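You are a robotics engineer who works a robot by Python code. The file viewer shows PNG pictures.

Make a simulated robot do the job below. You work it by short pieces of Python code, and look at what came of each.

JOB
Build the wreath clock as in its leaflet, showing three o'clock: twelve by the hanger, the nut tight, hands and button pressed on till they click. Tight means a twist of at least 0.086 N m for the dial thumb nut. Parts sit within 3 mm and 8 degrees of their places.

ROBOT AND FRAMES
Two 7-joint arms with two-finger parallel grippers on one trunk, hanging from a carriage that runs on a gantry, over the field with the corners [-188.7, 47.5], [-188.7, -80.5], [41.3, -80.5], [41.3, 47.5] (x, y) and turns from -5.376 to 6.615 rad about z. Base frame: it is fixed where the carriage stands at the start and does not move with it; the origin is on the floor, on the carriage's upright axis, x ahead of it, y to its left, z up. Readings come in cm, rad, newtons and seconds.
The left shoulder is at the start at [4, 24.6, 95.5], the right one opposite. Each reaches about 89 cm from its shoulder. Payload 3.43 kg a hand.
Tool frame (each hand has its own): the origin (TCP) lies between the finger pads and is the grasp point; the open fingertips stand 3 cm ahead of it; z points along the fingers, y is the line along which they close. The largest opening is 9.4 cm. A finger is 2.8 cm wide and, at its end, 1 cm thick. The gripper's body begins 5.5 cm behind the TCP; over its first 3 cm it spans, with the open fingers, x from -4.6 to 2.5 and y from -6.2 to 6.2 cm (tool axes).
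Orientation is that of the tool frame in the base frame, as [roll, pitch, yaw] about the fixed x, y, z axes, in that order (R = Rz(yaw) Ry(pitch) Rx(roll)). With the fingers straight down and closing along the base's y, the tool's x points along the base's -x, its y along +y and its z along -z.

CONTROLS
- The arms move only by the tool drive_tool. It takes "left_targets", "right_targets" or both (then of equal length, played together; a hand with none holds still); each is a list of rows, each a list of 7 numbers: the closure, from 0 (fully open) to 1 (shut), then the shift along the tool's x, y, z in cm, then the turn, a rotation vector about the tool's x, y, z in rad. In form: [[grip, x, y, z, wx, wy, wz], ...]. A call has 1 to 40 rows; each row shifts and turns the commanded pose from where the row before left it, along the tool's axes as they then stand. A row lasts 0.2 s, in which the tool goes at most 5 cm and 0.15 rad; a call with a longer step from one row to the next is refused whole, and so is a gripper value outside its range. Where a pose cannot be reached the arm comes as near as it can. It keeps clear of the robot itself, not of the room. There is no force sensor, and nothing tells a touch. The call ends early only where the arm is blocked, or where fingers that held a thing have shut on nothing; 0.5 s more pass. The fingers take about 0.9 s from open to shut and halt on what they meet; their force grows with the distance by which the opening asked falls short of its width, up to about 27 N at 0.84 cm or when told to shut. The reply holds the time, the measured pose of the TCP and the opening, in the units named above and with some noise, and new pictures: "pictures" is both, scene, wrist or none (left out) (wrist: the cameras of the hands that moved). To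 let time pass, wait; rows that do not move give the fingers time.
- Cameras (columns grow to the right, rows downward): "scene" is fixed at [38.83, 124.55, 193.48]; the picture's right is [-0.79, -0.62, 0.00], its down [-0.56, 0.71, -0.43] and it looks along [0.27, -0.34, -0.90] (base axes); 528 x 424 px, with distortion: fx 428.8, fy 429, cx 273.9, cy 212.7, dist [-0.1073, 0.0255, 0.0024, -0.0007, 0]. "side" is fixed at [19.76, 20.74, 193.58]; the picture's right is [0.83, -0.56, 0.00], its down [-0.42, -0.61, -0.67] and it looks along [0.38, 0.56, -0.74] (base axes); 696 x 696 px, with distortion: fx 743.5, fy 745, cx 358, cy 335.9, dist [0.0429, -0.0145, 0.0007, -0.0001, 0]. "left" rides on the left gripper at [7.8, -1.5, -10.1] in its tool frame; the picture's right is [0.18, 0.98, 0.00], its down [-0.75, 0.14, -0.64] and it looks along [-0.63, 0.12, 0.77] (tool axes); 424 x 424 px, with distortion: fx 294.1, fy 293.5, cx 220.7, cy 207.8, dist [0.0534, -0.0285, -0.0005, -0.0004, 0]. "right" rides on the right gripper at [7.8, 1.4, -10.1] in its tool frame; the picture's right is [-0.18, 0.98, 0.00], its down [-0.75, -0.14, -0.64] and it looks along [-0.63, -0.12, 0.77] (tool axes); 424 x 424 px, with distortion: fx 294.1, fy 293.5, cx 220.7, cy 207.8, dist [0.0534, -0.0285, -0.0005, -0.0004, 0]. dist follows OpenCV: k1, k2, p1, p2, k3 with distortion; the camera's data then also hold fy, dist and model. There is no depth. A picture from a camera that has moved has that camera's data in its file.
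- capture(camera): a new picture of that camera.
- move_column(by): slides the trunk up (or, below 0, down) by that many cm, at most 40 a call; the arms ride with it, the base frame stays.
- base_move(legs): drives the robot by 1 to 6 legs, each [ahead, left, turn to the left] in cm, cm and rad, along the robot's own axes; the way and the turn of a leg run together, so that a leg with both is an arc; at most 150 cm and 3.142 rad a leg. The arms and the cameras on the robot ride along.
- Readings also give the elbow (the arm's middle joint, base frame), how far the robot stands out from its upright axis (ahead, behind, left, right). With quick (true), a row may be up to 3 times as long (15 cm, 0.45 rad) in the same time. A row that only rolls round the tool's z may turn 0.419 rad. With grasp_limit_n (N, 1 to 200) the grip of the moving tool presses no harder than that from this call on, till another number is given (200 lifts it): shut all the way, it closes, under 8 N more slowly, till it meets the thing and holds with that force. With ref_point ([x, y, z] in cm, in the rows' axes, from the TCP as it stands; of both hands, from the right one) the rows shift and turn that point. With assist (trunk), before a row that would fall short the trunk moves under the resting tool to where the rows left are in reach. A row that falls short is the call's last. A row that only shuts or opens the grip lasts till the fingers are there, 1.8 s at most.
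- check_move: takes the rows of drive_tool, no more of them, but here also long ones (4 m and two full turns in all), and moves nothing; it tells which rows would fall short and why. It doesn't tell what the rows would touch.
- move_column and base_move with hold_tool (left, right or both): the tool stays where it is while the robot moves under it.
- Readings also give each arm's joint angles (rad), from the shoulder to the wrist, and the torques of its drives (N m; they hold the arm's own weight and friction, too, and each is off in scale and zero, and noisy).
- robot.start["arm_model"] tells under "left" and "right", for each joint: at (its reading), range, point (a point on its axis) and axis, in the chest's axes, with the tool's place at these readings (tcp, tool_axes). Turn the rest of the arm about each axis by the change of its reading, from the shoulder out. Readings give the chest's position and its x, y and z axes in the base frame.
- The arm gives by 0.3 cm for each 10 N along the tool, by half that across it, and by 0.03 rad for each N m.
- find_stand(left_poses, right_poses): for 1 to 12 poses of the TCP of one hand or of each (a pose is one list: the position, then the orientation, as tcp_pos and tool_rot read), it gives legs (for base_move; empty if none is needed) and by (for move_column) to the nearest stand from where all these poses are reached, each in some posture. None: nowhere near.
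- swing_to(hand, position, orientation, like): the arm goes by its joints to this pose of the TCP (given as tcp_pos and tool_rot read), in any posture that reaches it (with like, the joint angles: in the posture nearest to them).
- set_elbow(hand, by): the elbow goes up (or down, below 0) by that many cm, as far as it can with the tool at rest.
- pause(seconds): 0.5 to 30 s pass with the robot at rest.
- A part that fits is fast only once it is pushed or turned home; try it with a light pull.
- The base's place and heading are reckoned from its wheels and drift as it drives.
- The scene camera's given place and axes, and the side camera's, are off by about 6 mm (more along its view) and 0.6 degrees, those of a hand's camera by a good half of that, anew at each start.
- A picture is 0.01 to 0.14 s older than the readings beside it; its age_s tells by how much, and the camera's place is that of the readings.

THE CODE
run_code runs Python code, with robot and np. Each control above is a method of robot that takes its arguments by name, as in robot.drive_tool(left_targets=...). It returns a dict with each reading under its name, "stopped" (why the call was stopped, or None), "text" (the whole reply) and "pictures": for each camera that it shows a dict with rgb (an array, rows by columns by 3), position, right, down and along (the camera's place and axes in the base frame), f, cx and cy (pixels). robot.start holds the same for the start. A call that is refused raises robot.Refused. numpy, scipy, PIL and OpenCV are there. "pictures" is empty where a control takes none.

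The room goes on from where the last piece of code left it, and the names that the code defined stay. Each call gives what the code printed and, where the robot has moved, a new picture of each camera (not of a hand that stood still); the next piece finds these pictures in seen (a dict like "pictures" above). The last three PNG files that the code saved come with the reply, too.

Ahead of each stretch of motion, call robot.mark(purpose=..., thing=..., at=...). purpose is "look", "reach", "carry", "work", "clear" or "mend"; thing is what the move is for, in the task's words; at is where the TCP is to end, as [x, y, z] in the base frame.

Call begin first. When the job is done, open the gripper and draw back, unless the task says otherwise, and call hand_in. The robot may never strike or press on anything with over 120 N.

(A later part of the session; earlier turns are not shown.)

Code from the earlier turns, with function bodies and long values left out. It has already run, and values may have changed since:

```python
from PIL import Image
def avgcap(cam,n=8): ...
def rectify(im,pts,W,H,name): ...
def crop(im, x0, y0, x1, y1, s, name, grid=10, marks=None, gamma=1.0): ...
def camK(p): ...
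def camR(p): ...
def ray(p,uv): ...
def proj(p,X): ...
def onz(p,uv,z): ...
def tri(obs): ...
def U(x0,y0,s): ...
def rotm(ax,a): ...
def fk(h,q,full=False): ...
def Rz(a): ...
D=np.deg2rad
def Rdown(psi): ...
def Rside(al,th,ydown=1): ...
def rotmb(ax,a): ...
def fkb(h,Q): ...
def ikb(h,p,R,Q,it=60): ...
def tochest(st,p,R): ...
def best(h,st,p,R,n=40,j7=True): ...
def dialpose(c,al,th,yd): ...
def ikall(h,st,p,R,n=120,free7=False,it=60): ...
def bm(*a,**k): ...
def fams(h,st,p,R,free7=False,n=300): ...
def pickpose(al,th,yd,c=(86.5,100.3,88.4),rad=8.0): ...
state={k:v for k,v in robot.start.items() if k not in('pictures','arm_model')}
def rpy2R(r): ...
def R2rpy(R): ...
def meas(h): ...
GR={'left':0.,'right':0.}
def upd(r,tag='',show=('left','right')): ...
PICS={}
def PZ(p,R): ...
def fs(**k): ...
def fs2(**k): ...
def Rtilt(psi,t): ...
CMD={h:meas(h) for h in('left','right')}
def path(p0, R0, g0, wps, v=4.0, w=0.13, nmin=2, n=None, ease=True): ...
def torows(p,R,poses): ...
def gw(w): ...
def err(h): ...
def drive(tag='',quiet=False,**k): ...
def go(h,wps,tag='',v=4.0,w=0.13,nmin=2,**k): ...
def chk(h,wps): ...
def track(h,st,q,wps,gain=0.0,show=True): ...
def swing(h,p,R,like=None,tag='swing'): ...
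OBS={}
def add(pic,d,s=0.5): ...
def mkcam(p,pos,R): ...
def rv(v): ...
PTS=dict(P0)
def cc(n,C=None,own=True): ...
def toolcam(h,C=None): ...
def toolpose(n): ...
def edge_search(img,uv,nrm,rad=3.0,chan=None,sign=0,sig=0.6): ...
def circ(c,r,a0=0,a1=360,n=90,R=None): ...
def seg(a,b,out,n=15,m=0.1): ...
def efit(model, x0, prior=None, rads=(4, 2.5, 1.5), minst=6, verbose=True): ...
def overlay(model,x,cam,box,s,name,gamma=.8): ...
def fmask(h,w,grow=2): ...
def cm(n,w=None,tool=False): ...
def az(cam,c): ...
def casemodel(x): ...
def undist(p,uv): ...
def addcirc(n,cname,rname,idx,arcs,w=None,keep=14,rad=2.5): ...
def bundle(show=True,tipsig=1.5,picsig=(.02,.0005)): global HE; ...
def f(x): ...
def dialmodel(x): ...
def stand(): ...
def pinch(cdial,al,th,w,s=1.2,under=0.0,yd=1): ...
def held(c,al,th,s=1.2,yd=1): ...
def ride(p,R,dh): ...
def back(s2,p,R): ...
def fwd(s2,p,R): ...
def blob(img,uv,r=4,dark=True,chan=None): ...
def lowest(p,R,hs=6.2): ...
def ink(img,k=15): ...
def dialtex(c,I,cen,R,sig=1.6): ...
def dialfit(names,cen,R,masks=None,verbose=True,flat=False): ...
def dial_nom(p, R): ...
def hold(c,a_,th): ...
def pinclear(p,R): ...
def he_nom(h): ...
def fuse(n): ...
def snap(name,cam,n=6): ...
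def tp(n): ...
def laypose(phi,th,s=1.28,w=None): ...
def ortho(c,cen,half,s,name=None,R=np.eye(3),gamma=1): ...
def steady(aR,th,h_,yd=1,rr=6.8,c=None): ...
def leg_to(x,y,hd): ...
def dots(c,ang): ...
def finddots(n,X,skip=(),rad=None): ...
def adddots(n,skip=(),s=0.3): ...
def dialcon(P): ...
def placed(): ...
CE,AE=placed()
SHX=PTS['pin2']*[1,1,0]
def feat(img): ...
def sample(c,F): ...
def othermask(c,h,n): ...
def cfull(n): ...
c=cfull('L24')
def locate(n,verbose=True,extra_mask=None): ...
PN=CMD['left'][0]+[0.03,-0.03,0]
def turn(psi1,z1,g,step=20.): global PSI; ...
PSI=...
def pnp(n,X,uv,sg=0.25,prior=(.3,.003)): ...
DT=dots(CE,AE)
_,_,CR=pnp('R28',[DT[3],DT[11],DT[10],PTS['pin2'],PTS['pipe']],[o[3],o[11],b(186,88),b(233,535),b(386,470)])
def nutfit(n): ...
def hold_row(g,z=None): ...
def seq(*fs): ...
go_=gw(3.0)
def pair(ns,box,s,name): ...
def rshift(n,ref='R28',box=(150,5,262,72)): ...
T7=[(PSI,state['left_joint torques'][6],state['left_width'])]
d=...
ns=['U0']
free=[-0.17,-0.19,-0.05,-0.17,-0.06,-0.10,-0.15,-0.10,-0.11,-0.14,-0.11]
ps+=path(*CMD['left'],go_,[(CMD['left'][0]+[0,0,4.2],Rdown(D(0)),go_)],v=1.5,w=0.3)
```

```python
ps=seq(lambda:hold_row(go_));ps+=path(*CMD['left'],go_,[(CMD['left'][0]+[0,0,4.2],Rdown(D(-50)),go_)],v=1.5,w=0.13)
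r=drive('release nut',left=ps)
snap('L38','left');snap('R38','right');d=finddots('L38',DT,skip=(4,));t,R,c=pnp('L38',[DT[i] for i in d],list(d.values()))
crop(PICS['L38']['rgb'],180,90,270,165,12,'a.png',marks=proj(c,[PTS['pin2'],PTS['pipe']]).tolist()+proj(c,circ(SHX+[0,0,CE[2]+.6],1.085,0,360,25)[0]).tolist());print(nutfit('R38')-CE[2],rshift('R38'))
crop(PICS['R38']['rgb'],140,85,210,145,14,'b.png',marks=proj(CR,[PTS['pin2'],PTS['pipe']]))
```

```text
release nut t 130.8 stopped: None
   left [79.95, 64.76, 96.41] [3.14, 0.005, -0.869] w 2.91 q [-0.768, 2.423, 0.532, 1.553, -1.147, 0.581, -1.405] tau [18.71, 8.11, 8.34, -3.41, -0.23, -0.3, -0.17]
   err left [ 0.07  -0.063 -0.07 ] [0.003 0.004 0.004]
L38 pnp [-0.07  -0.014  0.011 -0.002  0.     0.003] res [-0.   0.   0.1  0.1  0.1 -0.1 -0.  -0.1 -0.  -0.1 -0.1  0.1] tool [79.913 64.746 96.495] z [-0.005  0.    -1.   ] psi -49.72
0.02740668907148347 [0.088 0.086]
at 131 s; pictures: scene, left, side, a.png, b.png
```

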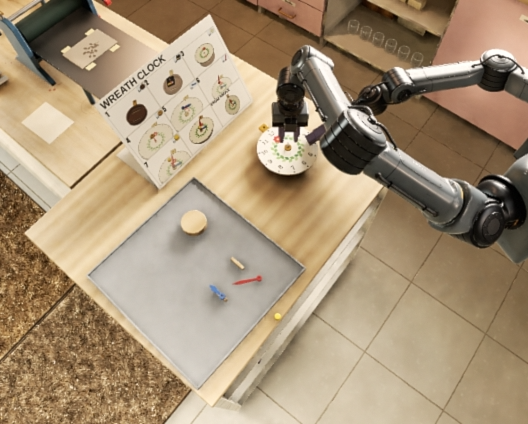

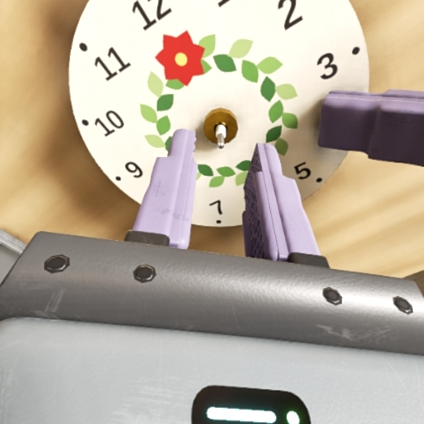

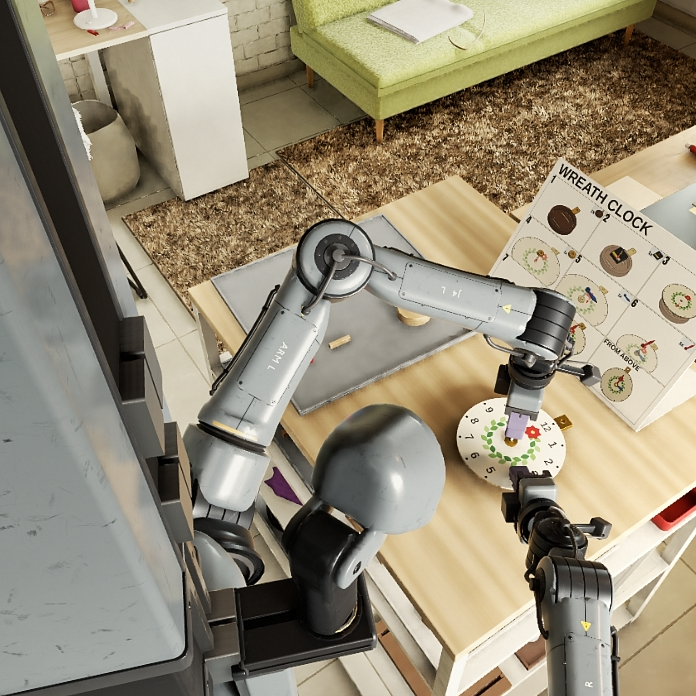

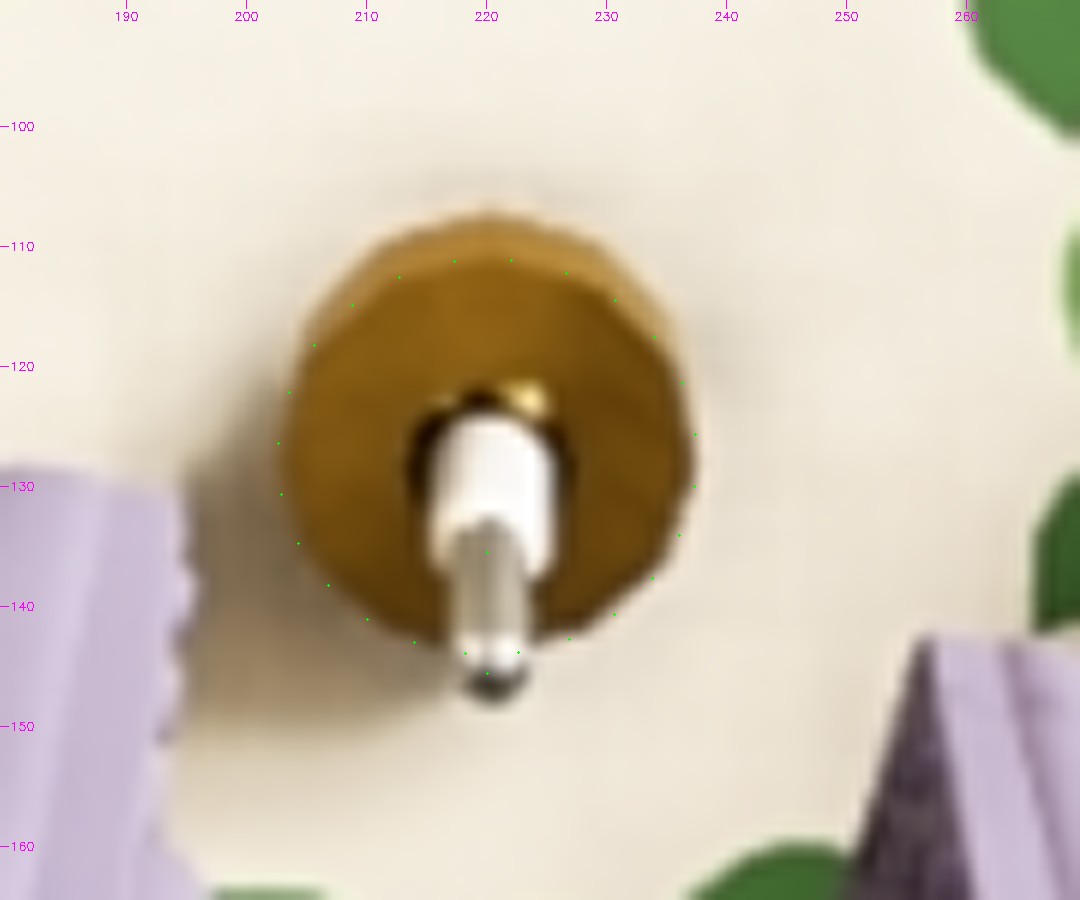

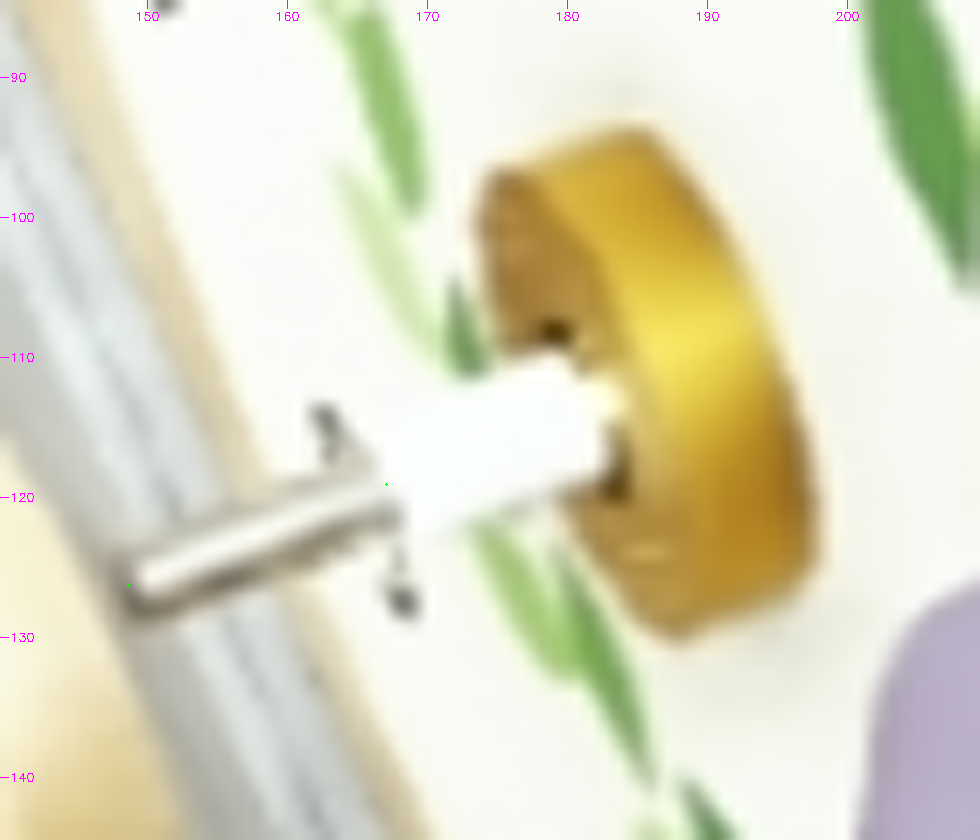

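```python
ph=PTS['hourhub']*[1,1,0];d_=PTS['hourtip']-PTS['hourhub'];PSH=np.arctan2(d_[1],d_[0]);print(np.degrees(PSH));Rh=Rdown(PSH)
robot.mark(purpose='reach',thing='hour hand',at=[float(ph[0]),float(ph[1]),90.6])
g2=gw(2.6)
Wx=[((74,88,97.5),Rdown(D(-22)),g2),(ph+[0.4,-1.5,94.8],Rh,g2),(ph+[0,0,91.6],Rh,g2)]
ps=path(*CMD['left'],go_,Wx,v=3.8);t=robot.check_move(left_targets=torows(*CMD['left'],ps))['text'];print(t)
if t.startswith('every'):
    r=drive('to hour',left=ps,grasp_limit_n=200);snap('L39','left');crop(PICS['L39']['rgb'],160,40,290,200,7,'a.png')
```

```text
-3.250482954021665
every row is in reach
to hour t 134.3 stopped: None
   left [66.37, 110.1, 91.65] [-3.141, 0.004, -0.056] w 2.61 q [0.171, 2.021, -0.782, 1.306, -1.11, 0.578, -1.585] tau [6.25, 22.88, 7.45, -3.45, -0.18, -0.38, -0.06]
   err left [0.022 0.082 0.05 ] [0.001 0.004 0.001]
at 134 s; pictures: scene, left, side, a.png
```

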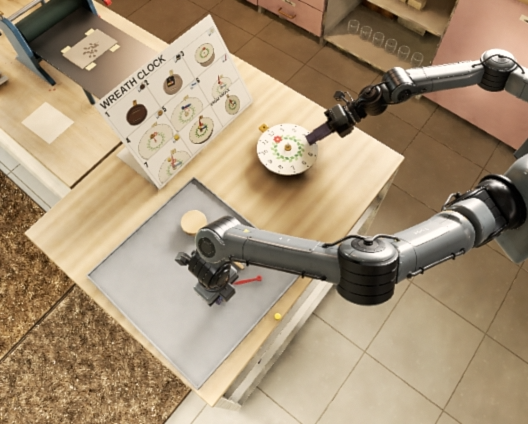

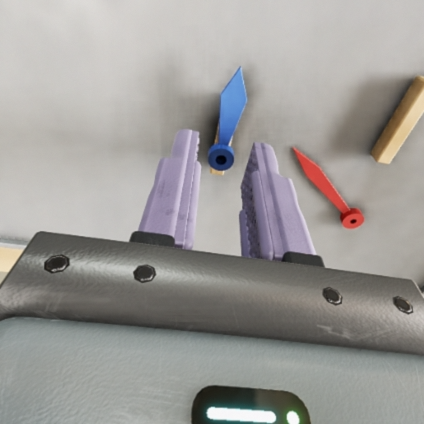

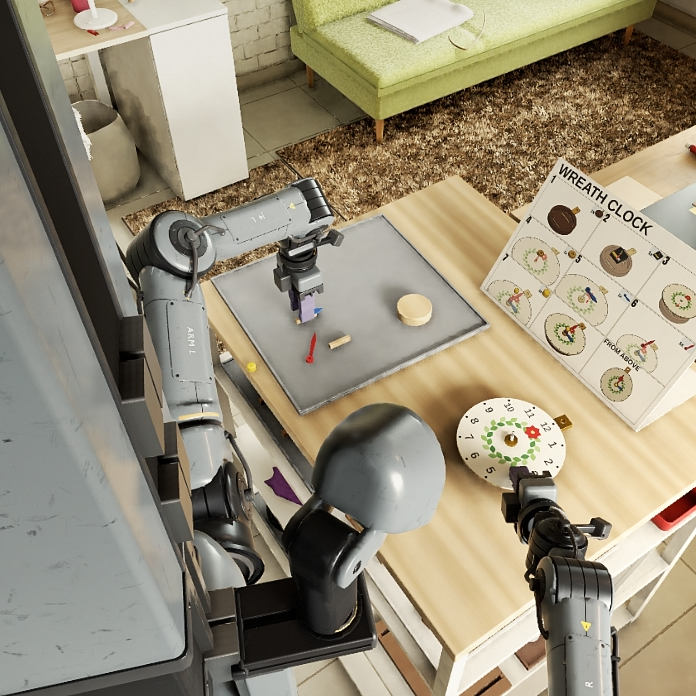

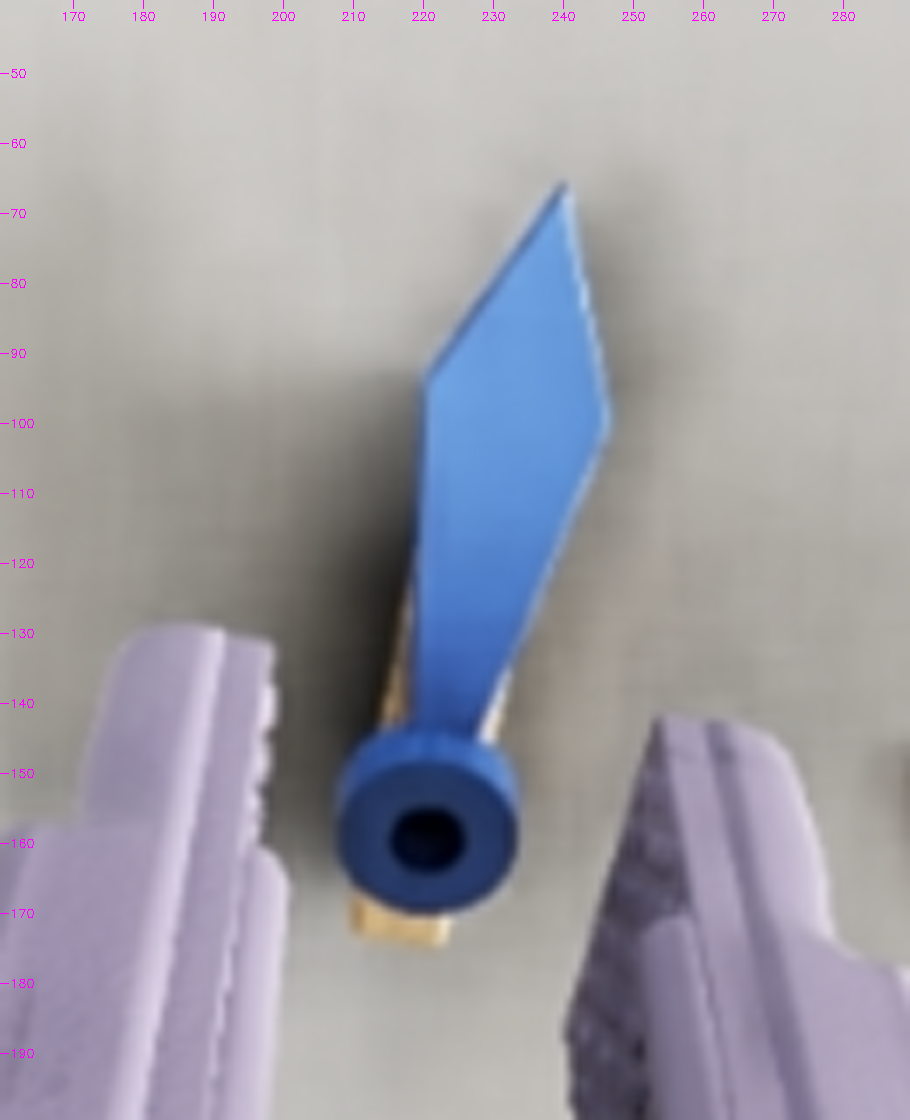

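```python
a=U(160,40,7);im=PICS['L39']['rgb']
add('L39',{'hourhub':a(428,839),'minhub':blob(im,(353,221),5,chan=[1,0,0])},0.2);add('L39',{'hourtip':a(566,183),'mintip':(291.3,146.3)},0.7)
OBS[('L20','hourhub')]=(OBS[('L20','hourhub')][0],1.0)
bundle(show=['hourhub','hourtip','minhub','mintip','nut','button','pin2','pipe'])
CE2,AE2=placed();print(CE2,np.degrees(AE2))
t,R=tp('L39');vh=R.T@(PTS['hourhub']-t);print('hub in tool',vh,'tip',R.T@(PTS['hourtip']-t),t-CMD['left'][0])
ims=[]
for n,k in(('L3','hourhub'),('L20','hourhub'),('L39','hourhub'),('L3','minhub'),('L20','minhub'),('L39','minhub')):
    c=cc(n);u=proj(c,PTS[k])[0].round().astype(int);A=az(c,PTS[k])
    M=[(*q_,(0,255,0)) for q_ in proj(c,circ(PTS[k],.7,0,360,30)[0])]+[(*q_,(255,255,0)) for q_ in proj(c,circ(PTS[k]-[0,0,.6],.7,A-90,A+90,15)[0])]
    crop(c['rgb'],u[0]-18,u[1]-20,u[0]+18,u[1]+16,12,'t.png',grid=0,marks=M,gamma=.7);ims.append(np.array(Image.open('t.png')))
import os;os.remove('t.png')
Image.fromarray(np.concatenate([np.concatenate(ims[:3],1),np.concatenate(ims[3:],1)],0)).save('a.png')
```

```text
cost 274.34265658162695 1749
scene [-0.805 -0.028 -0.037  0.008  0.012 -0.002] +- [0.371 0.418 0.163 0.003 0.003 0.002]
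side [-0.017  0.234  0.054 -0.005 -0.005 -0.005] +- [0.264 0.275 0.156 0.002 0.002 0.001]
left [-0.036  0.107 -0.249 -0.001  0.004 -0.006] +- [0.02  0.024 0.037 0.001 0.001 0.001]
right [-0.331  0.347  1.03  -0.006 -0.001 -0.004] +- [0.039 0.041 0.055 0.002 0.002 0.002]
e0 [ 0.135 -0.055 -0.001] +- [0.285 0.383 0.011]
e1 [-0.033  0.049 -0.001] +- [0.153 0.18  0.002]
{'L0': 0.0, 'L1': 0.3, 'L10': 0.8, 'L11': 1.4, 'L12': 0.7, 'L13': 0.8, 'L16': 0.8, 'L18': 1.7, 'L2': 1.4, 'L20': 0.7, 'L21': 0.4, 'L24': 0.4, 'L3': 0.5, 'L39': 1.6, 'L4': 0.8, 'L6': 0.3, 'L6b': 0.6, 'L9': 0.9, 'R23': 0.8, 'R24': 0.7}
left tips [[0.3, 0.1], [0.3, 1.0], [-0.1, 0.5], [-0.5, 1.4], [0.0, -0.4], [-0.6, -0.3], [0.4, -0.3], [-0.7, -0.7], [-0.6, -1.2], [0.2, 0.1], [-0.0, -0.4], [0.0, -1.5]]
right tips [[-0.3, -0.7], [0.7, 0.7], [-0.2, -0.4], [-0.2, 1.1]]
nut [ 61.167 113.793  87.178] [0.04 0.04 0.08] {'D0': [-0.2, 0.1], 'L1': [0.3, -0.2], 'L20': [0.1, -0.0], 'L21': [0.0, 0.0], 'L3': [-0.0, -0.0], 'S0': [-0.0, -0.0]}
hourhub [ 66.265 110.02   88.15 ] [0.04 0.03 0.06] {'D0': [-0.3, 0.1], 'L1': [-0.0, 0.0], 'L20': [-0.5, 0.6], 'L3': [0.0, 0.1], 'L39': [-0.0, -0.0], 'R23': [0.1, 0.1], 'S0': [0.2, 0.6]}
hourtip [ 70.873 109.764  87.714] [0.05 0.04 0.09] {'D0': [-0.2, -0.2], 'L1': [-0.2, 0.2], 'L20': [-0.4, 0.1], 'L3': [0.1, 0.0], 'L39': [-0.0, -0.1], 'S0': [-0.2, -0.1]}
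minhub [ 62.134 100.43   87.162] [0.04 0.05 0.06] {'D0': [-0.1, 0.2], 'L1': [0.1, 0.3], 'L20': [0.1, 0.1], 'L3': [0.0, -0.1], 'L39': [0.0, -0.0], 'R23': [-0.3, 0.3], 'S0': [-0.0, -0.1]}
mintip [ 66.781 105.984  86.646] [0.05 0.05 0.09] {'D0': [0.4, -0.2], 'L1': [0.4, 0.0], 'L3': [0.1, -0.5], 'L39': [0.1, 0.0], 'S0': [-0.6, -0.2]}
button [ 52.433 105.235  86.842] [0.06 0.08 0.11] {'D0': [0.1, 0.2], 'L1': [0.0, 0.2], 'L20': [-0.1, 0.1], 'S0': [-0.2, 0.3]}
pin2 [79.875 64.786 91.82 ] [0.03 0.04 0.04] {'L18': [-0.1, 0.2], 'R23': [-0.1, -0.4], 'R24': [0.1, -0.2]}
pipe [79.875 64.786 90.585] [0.03 0.04 0.04] {'L18': [-0.2, -0.1], 'L24': [0.1, 0.1], 'R24': [0.2, 0.1]}
[79.906 64.837 88.994] -9.347130202738546
hub in tool [-0.201  0.048  3.474] tip [4.415 0.045 3.895] [0.132 0.035 0.024]
at 134 s; pictures: a.png
```

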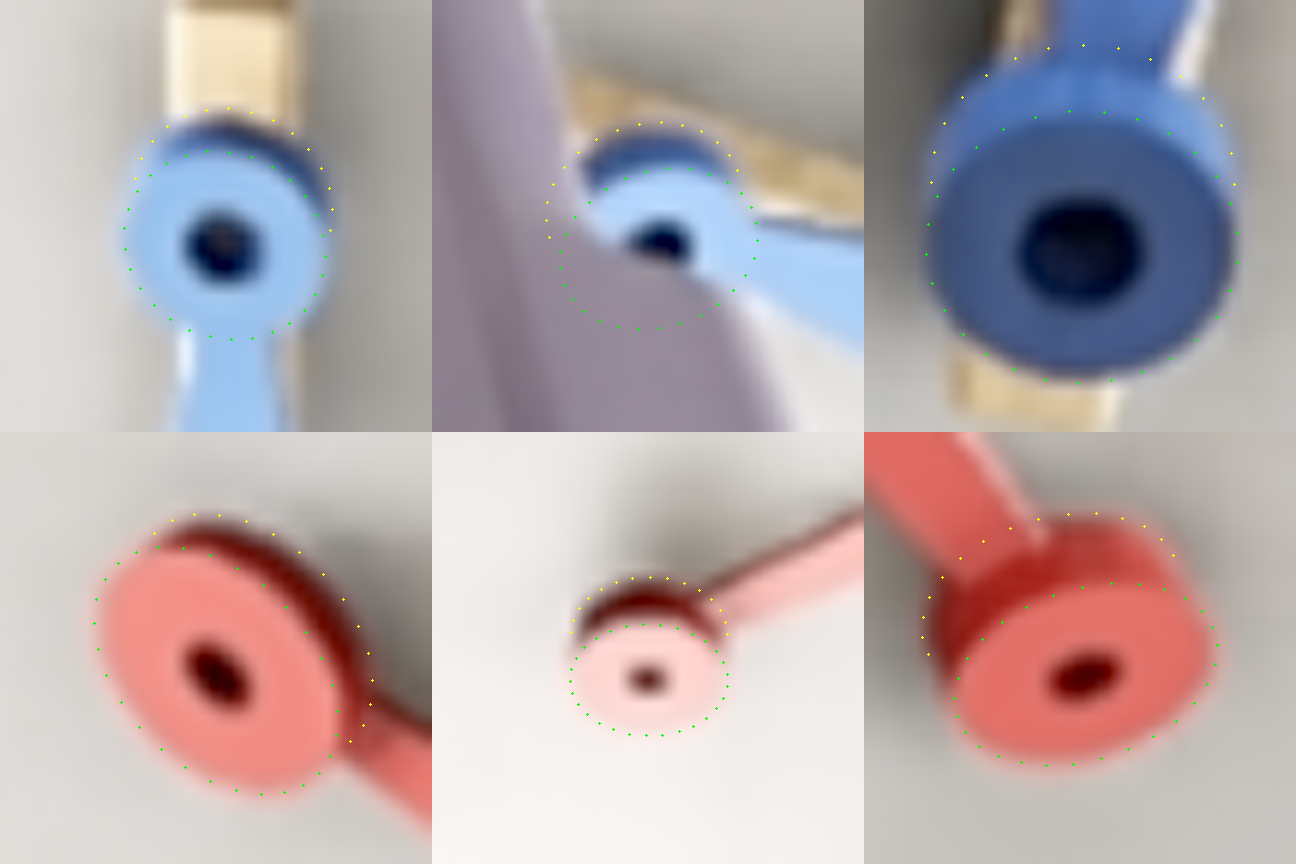

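```python
import inspect
snap('L40','left',6)
crop(PICS['L40']['rgb'],0,0,424,424,2,'a.png',grid=20)
crop(PICS['L40']['rgb'],160,60,300,220,6,'b.png',grid=10)
print(err('left'))
```

```text
(array([0.022, 0.082, 0.05 ]), array([0.001, 0.004, 0.001]))
at 134 s; pictures: a.png, b.png
```

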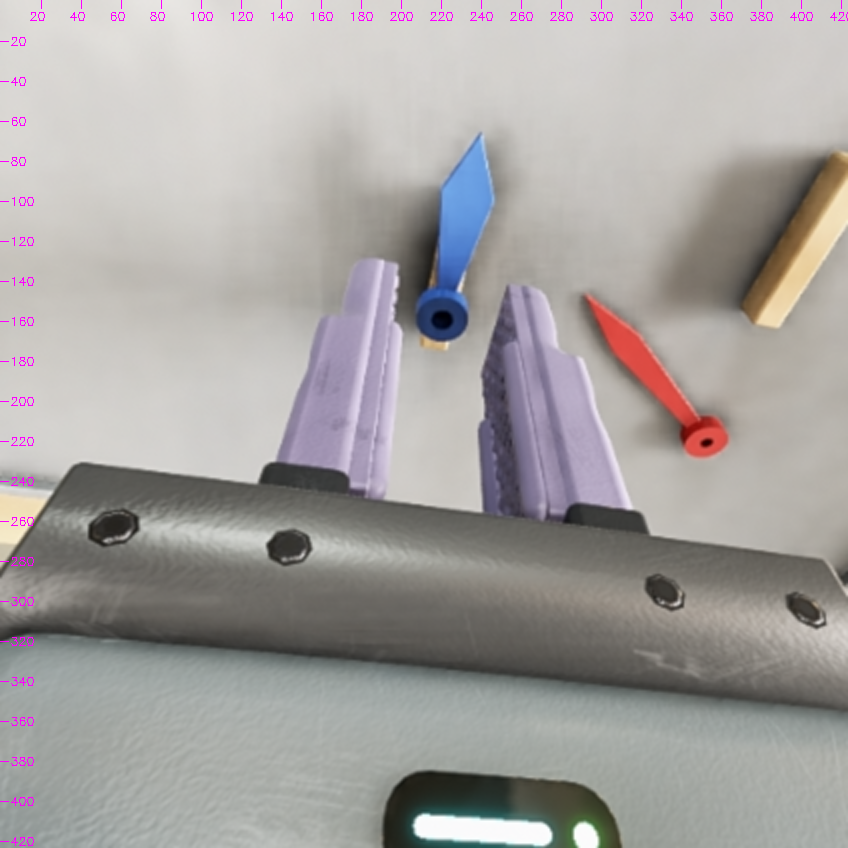

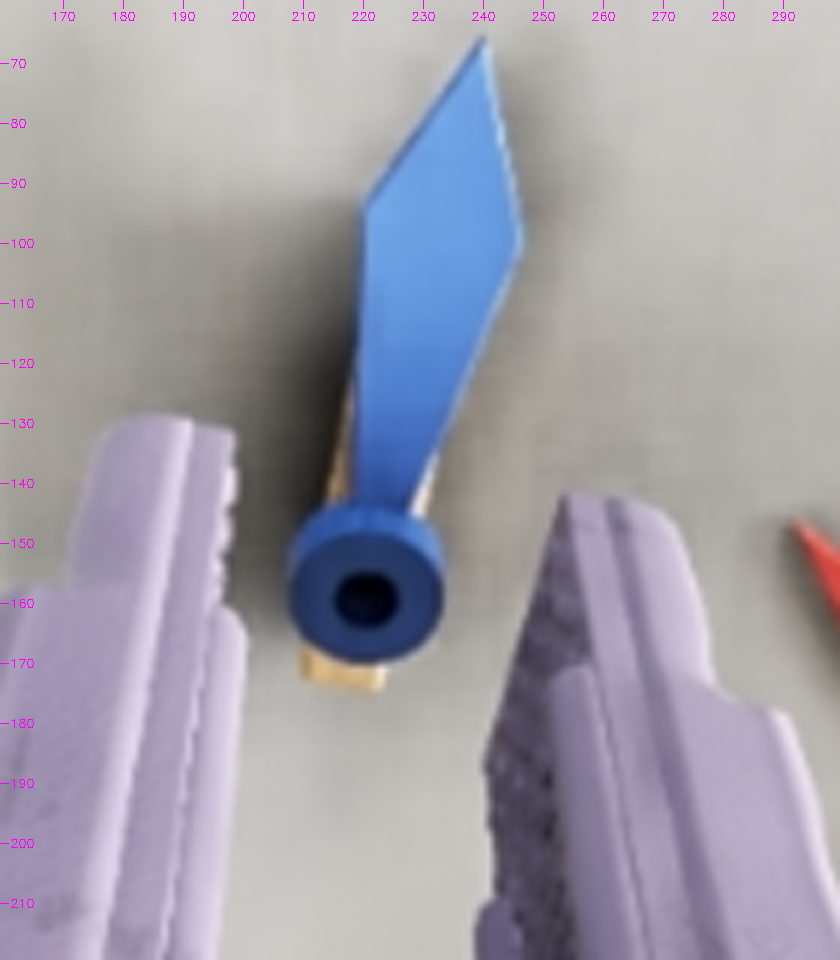

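```python
pg=CMD['left'][0]+Rh@np.array([vh[0],vh[1],0.94])
robot.mark(purpose='reach',thing='hour hand',at=[float(x) for x in pg])
ps=path(*CMD['left'],GR['left'],[(pg,Rh,gw(2.1))],v=0.6,nmin=2)
ps+= [(pg,Rh,1.0)]
r=drive('grip hour',left=ps,grasp_limit_n=200)
snap('L41','left',6)
crop(PICS['L41']['rgb'],160,60,300,220,6,'b.png',grid=10)
```

```text
grip hour t 135.5 stopped: None
   left [66.32, 110.07, 90.76] [-3.141, 0.004, -0.056] w 1.28 q [0.19, 2.012, -0.806, 1.319, -1.094, 0.562, -1.574] tau [5.72, 22.58, 7.96, -3.97, -0.3, -0.26, -0.08]
   err left [0.176 0.088 0.1  ] [0.001 0.004 0.001]
at 136 s; pictures: scene, left, side, b.png
```

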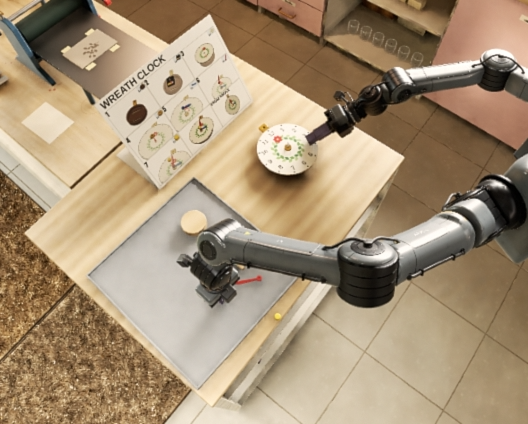

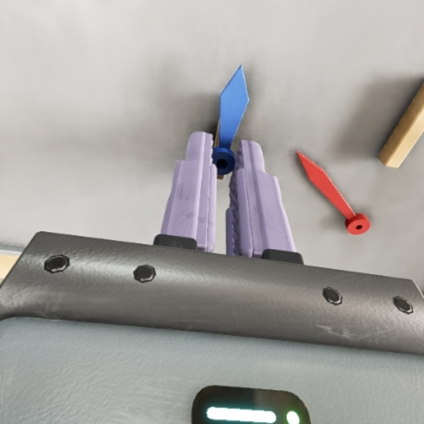

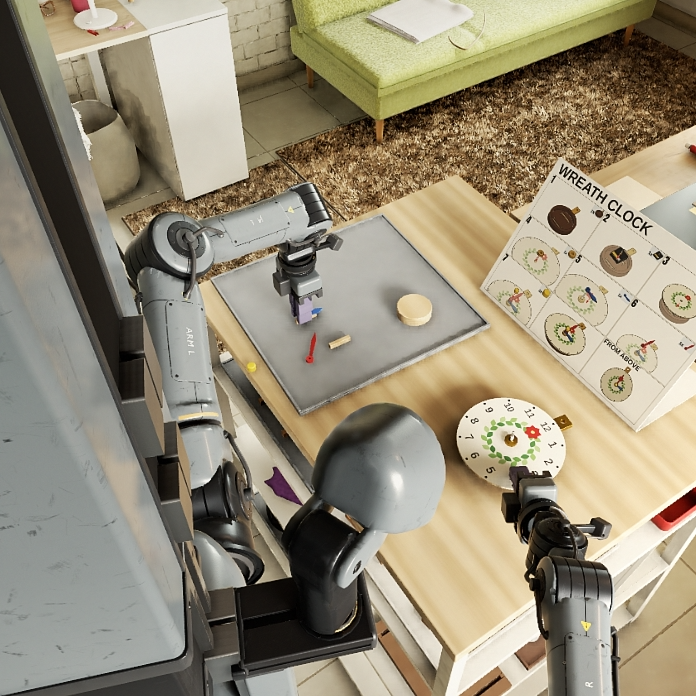

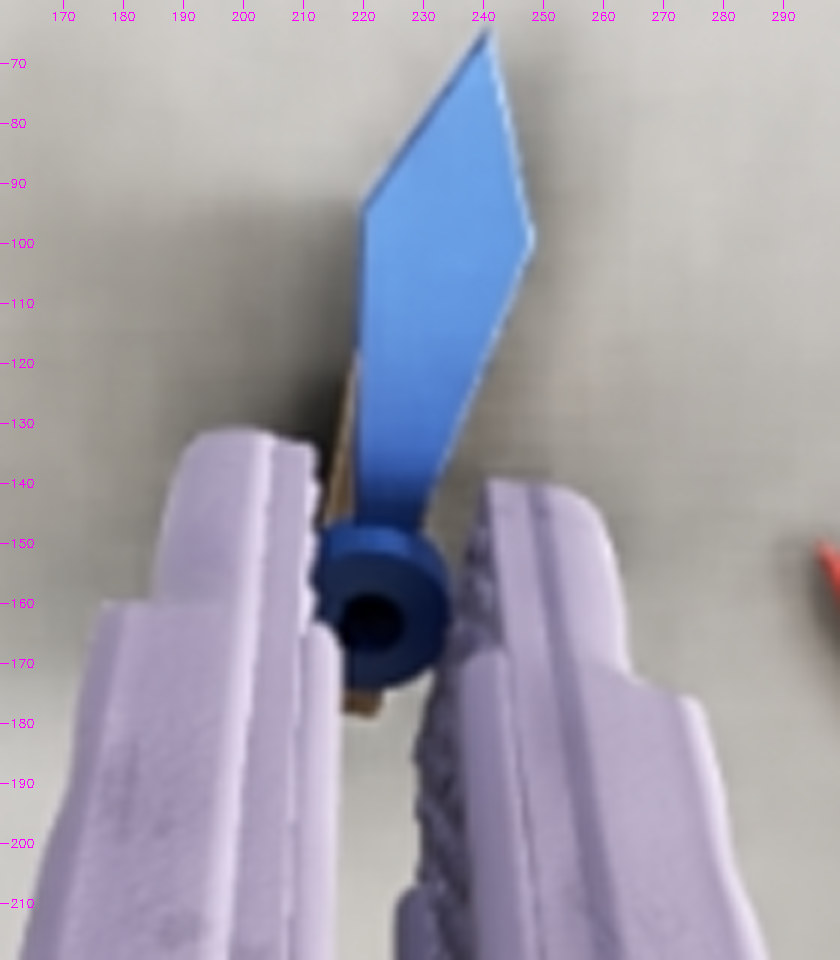

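```python
print(AE,PN)
AEd=AE if abs(AE)>1 else np.degrees(AE)
RH2=Rdown(D(AEd-90))
p0=CMD['left'][0]
pa=np.array([PN[0],PN[1],95.7])
robot.mark(purpose='carry',thing='hour hand',at=[float(x) for x in pa])
wps=[(p0+[0,0,2.0],Rh,1.0),(p0+[0.8,-3,4.5],Rdown(D(-10)),1.0),(pa+[-1.0,3.0,0.9],Rdown(D(AEd-84)),1.0),(pa,RH2,1.0)]
ps=path(*CMD['left'],GR['left'],wps,v=3.5,w=0.125)
print(len(ps)); print(robot.check_move(left_targets=torows(*CMD['left'],ps))['text'])
r=drive('carry hour',left=ps)
snap('L42','left',6);snap('R42','right',6)
crop(PICS['L42']['rgb'],160,60,300,220,6,'b.png',grid=10)
crop(PICS['R42']['rgb'],120,30,240,150,8,'c.png',grid=10)
```

```text
-0.1635719054952922 [79.88  64.823 92.56 ]
15
every row is in reach
carry hour t 139.0 stopped: None
   left [79.84, 64.88, 95.66] [-3.14, 0.002, -1.736] w 1.28 q [-0.759, 2.431, 0.49, 1.574, -1.091, 0.578, -2.241] tau [19.66, 7.48, 8.37, -3.69, -0.23, -0.38, -0.15]
   err left [-0.04   0.057 -0.04 ] [ 0.002 -0.002 -0.002]
at 139 s; pictures: scene, left, side, b.png, c.png
```

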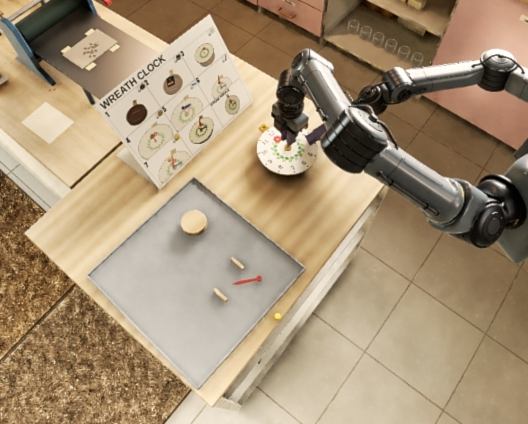

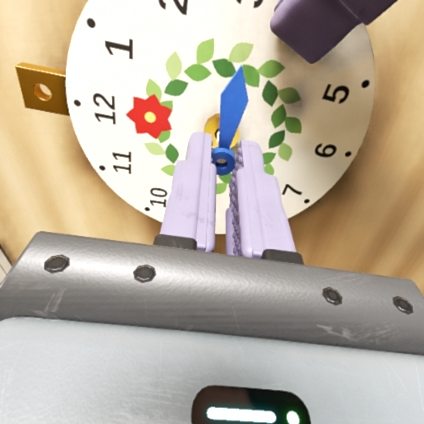

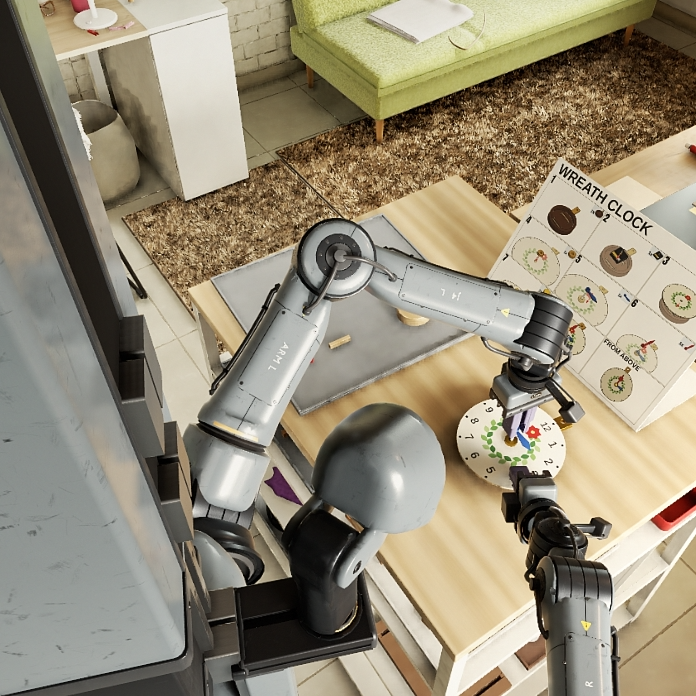

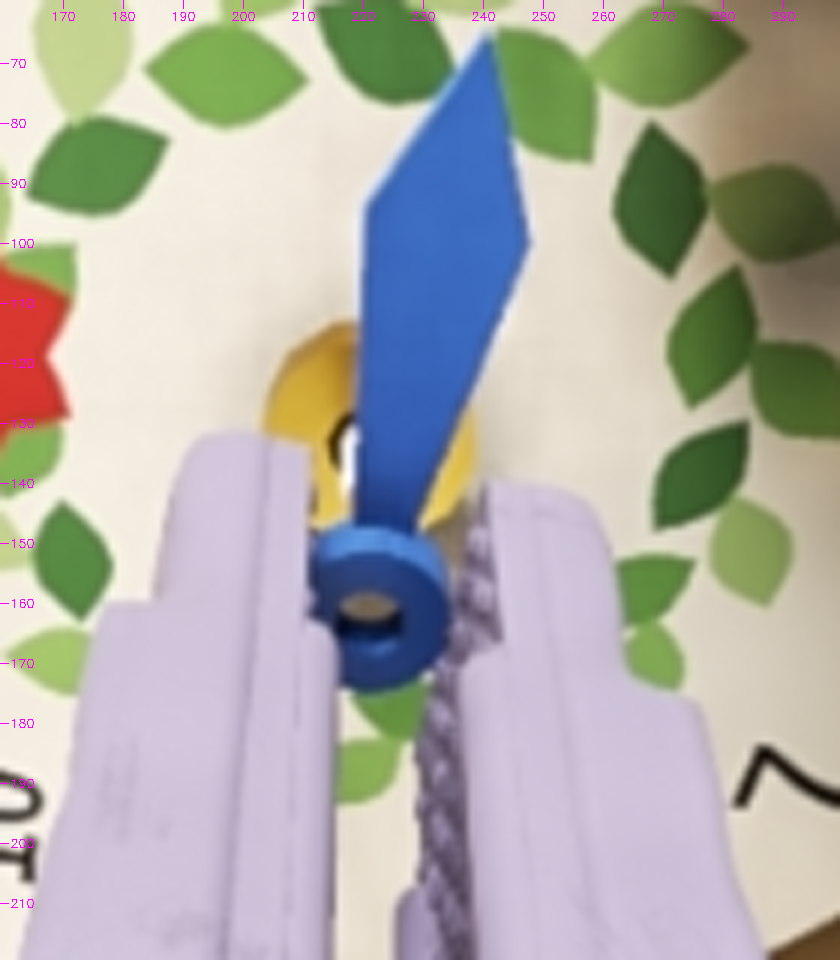

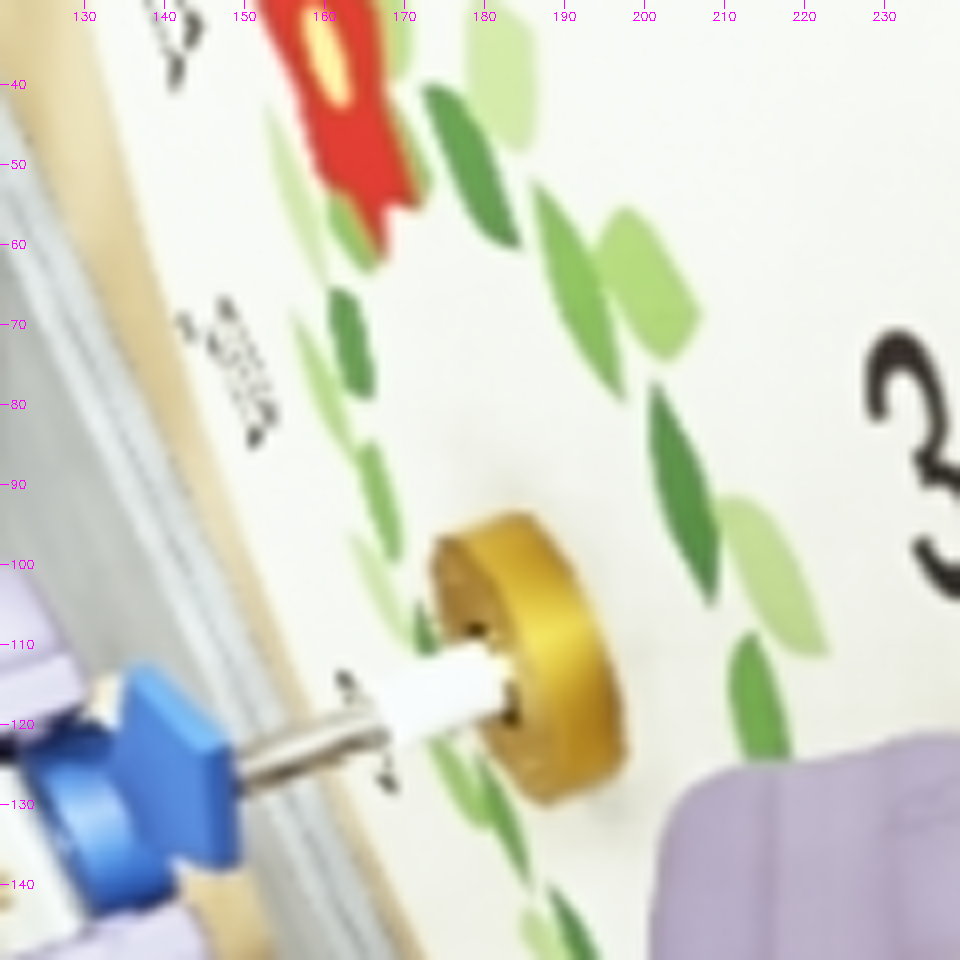

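```python
d=finddots('L42',DT,skip=(4,)); print(d.keys()); t,R,c=pnp('L42',[DT[i] for i in d],list(d.values()))
print('rshift',rshift('R42'))
tc=toolcam('left')
def hubmodel(n,r=0.7,rh=0.3,arcs=((-100,160),)):
    cT=dict(tc);cT['rgb']=PICS[n]['rgb']
    return cT
# look at hub enlarged
crop(PICS['L42']['rgb'],200,140,245,185,20,'a.png',grid=5,gamma=0.6)
crop(PICS['L41']['rgb'],200,140,245,185,20,'b.png',grid=5,gamma=0.5)
crop(PICS['R42']['rgb'],105,95,185,165,12,'c.png',grid=5)
print(proj(CR,[SHX+[0,0,z] for z in (89.6,90.58,91.81,92.6,93.1)]))
print(CR['position'],CR['along'])
```

```text
dict_keys([1, 5, 6, 7, 10, 11, 12])
L42 pnp [ 0.018 -0.122  0.059 -0.003  0.001  0.006] res [-0.1  0.   0.   0.1  0.   0.  -0.1 -0.   0.2 -0.   0.1 -0.1 -0.1 -0. ] tool [79.891 64.762 95.73 ] z [ 0.001 -0.002 -1.   ] psi -99.14
rshift [-0.164  0.106]
[[181.141 113.611]
 [167.041 119.144]
 [148.704 126.298]
 [136.522 131.027]
 [128.638 134.077]]
[76.48  46.246 95.288] [-0.159  0.947 -0.279]
at 139 s; pictures: a.png, b.png, c.png
```

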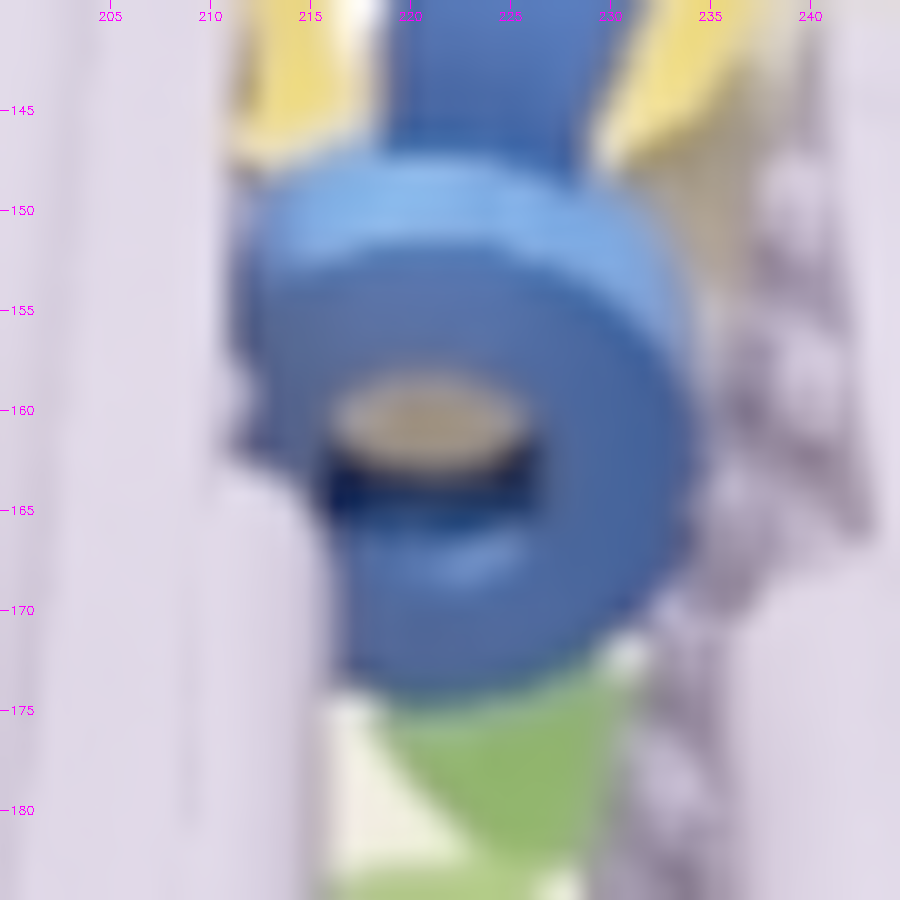

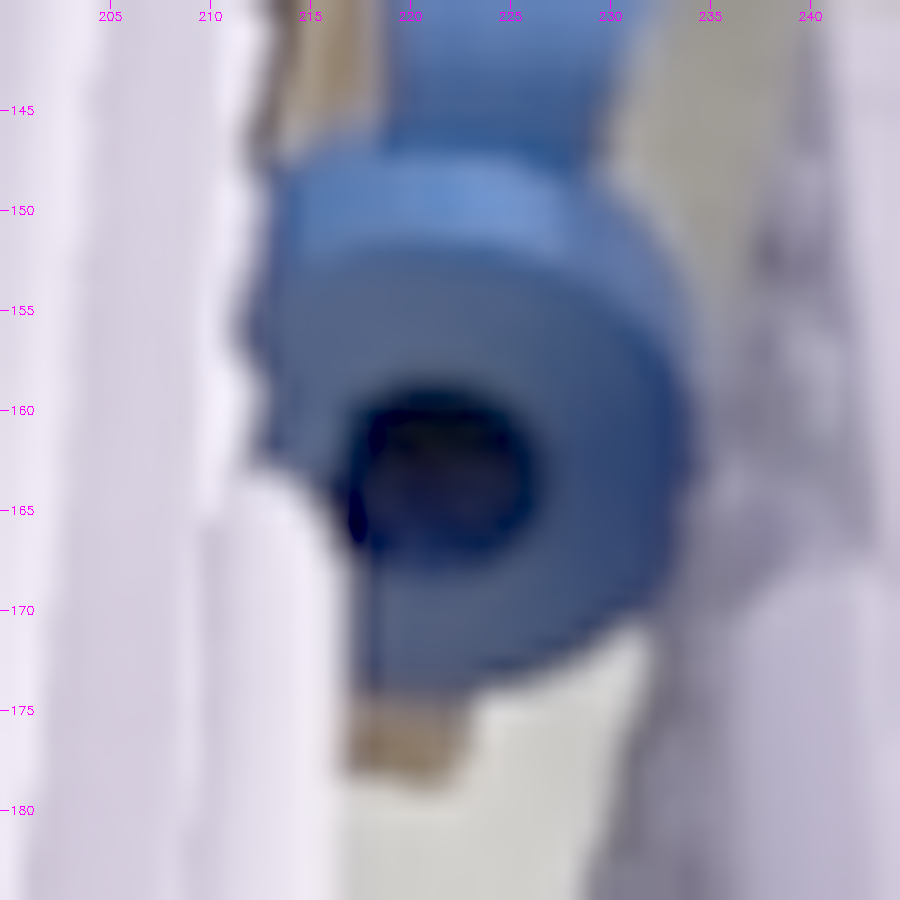

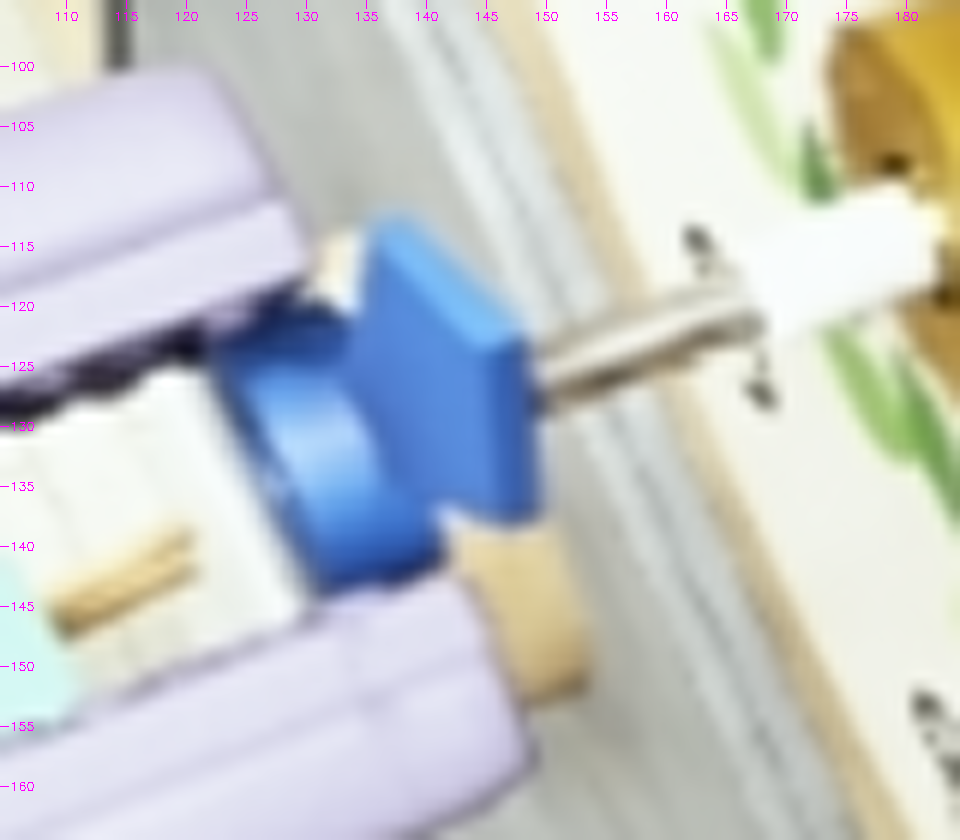

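```python
def Rcam(n):
    c=dict(CR);s=rshift(n);c['cx']=CR['cx']+s[0];c['cy']=CR['cy']+s[1];c['rgb']=PICS[n]['rgb'];c.pop('mask',None);return c
def tri2(obs):
    A=np.zeros((3,3));b=np.zeros(3)
    for c_,uv in obs:
        o,dd=ray(c_,uv);dd=dd/np.linalg.norm(dd);M=np.eye(3)-np.outer(dd,dd);A+=M;b+=M@o
    X=np.linalg.solve(A,b);return X,[ (proj(c_,X)[0]-uv).round(2) for c_,uv in obs]
cL=dict(c);cL['rgb']=PICS['L42']['rgb'];cL.pop('mask',None);cR=Rcam('R42')
X,res=tri2([(cL,(221.1,163.2)),(cR,(126.8,133.6))]);print('hub top',X,res,'tool',R.T@(X-t))
Xt,res=tri2([(cL,(240.8,64.0)),(cR,(145.2,123.6))]);print('tip',Xt,res,'tool',R.T@(Xt-t),np.degrees(np.arctan2(*(Xt-X)[[1,0]])))
blue=[-.5,-.3,.8]
def model(x):
    top=x[:3];rr=x[3]
    return [(cL,circ(top,rr,-99-50,-99+40,30),{'minst':3}),(cL,circ(top,rr,-99+175,-99+225,20),{'chan':blue}),(cL,circ(top,x[4],-99-70,-99+70,30),{'chan':blue})]
for zz in (X[2],):
    x=efit(model,np.r_[X[:2],zz,0.7,0.3],prior=[1,1,.01,.1,.1],rads=(2,1.5))
    print('tool',R.T@(x[:3]-t))
mk=np.r_[proj(cR,circ(x[:3],x[3],n=40)[0]),proj(cR,circ(x[:3]-[0,0,.6],x[3],n=40)[0])]
crop(PICS['R42']['rgb'],105,95,185,165,12,'c.png',grid=5,marks=mk)
mk=np.r_[proj(cL,circ(x[:3],x[3],n=40)[0]),proj(cL,circ(x[:3],x[4],n=20)[0]),proj(cL,circ(x[:3]-[0,0,.6],x[3],n=40)[0]),proj(cL,circ(x[:3]-[0,0,.6],x[4],n=20)[0])]
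crop(PICS['L42']['rgb'],200,140,245,185,20,'a.png',grid=5,gamma=0.6,marks=mk)
```

```text
hub top [79.889 64.62  93.195] [array([-0.42, -0.12]), array([0.12, 0.37])] tool [ 0.136 -0.018  2.535]
tip [79.193 60.108 92.768] [array([0.18, 0.06]), array([-0.06, -0.18])] tool [ 4.701 -0.047  2.969] -98.7770228458524
fit [79.869 64.651 93.195  0.688  0.298] sd [0.006 0.009 0.013 0.004 0.005] [(30, 0.02, 0.07), (20, -0.07, 0.08), (30, -0.0, 0.06)]
tool [0.109 0.007 2.535]
at 139 s; pictures: c.png, a.png
```

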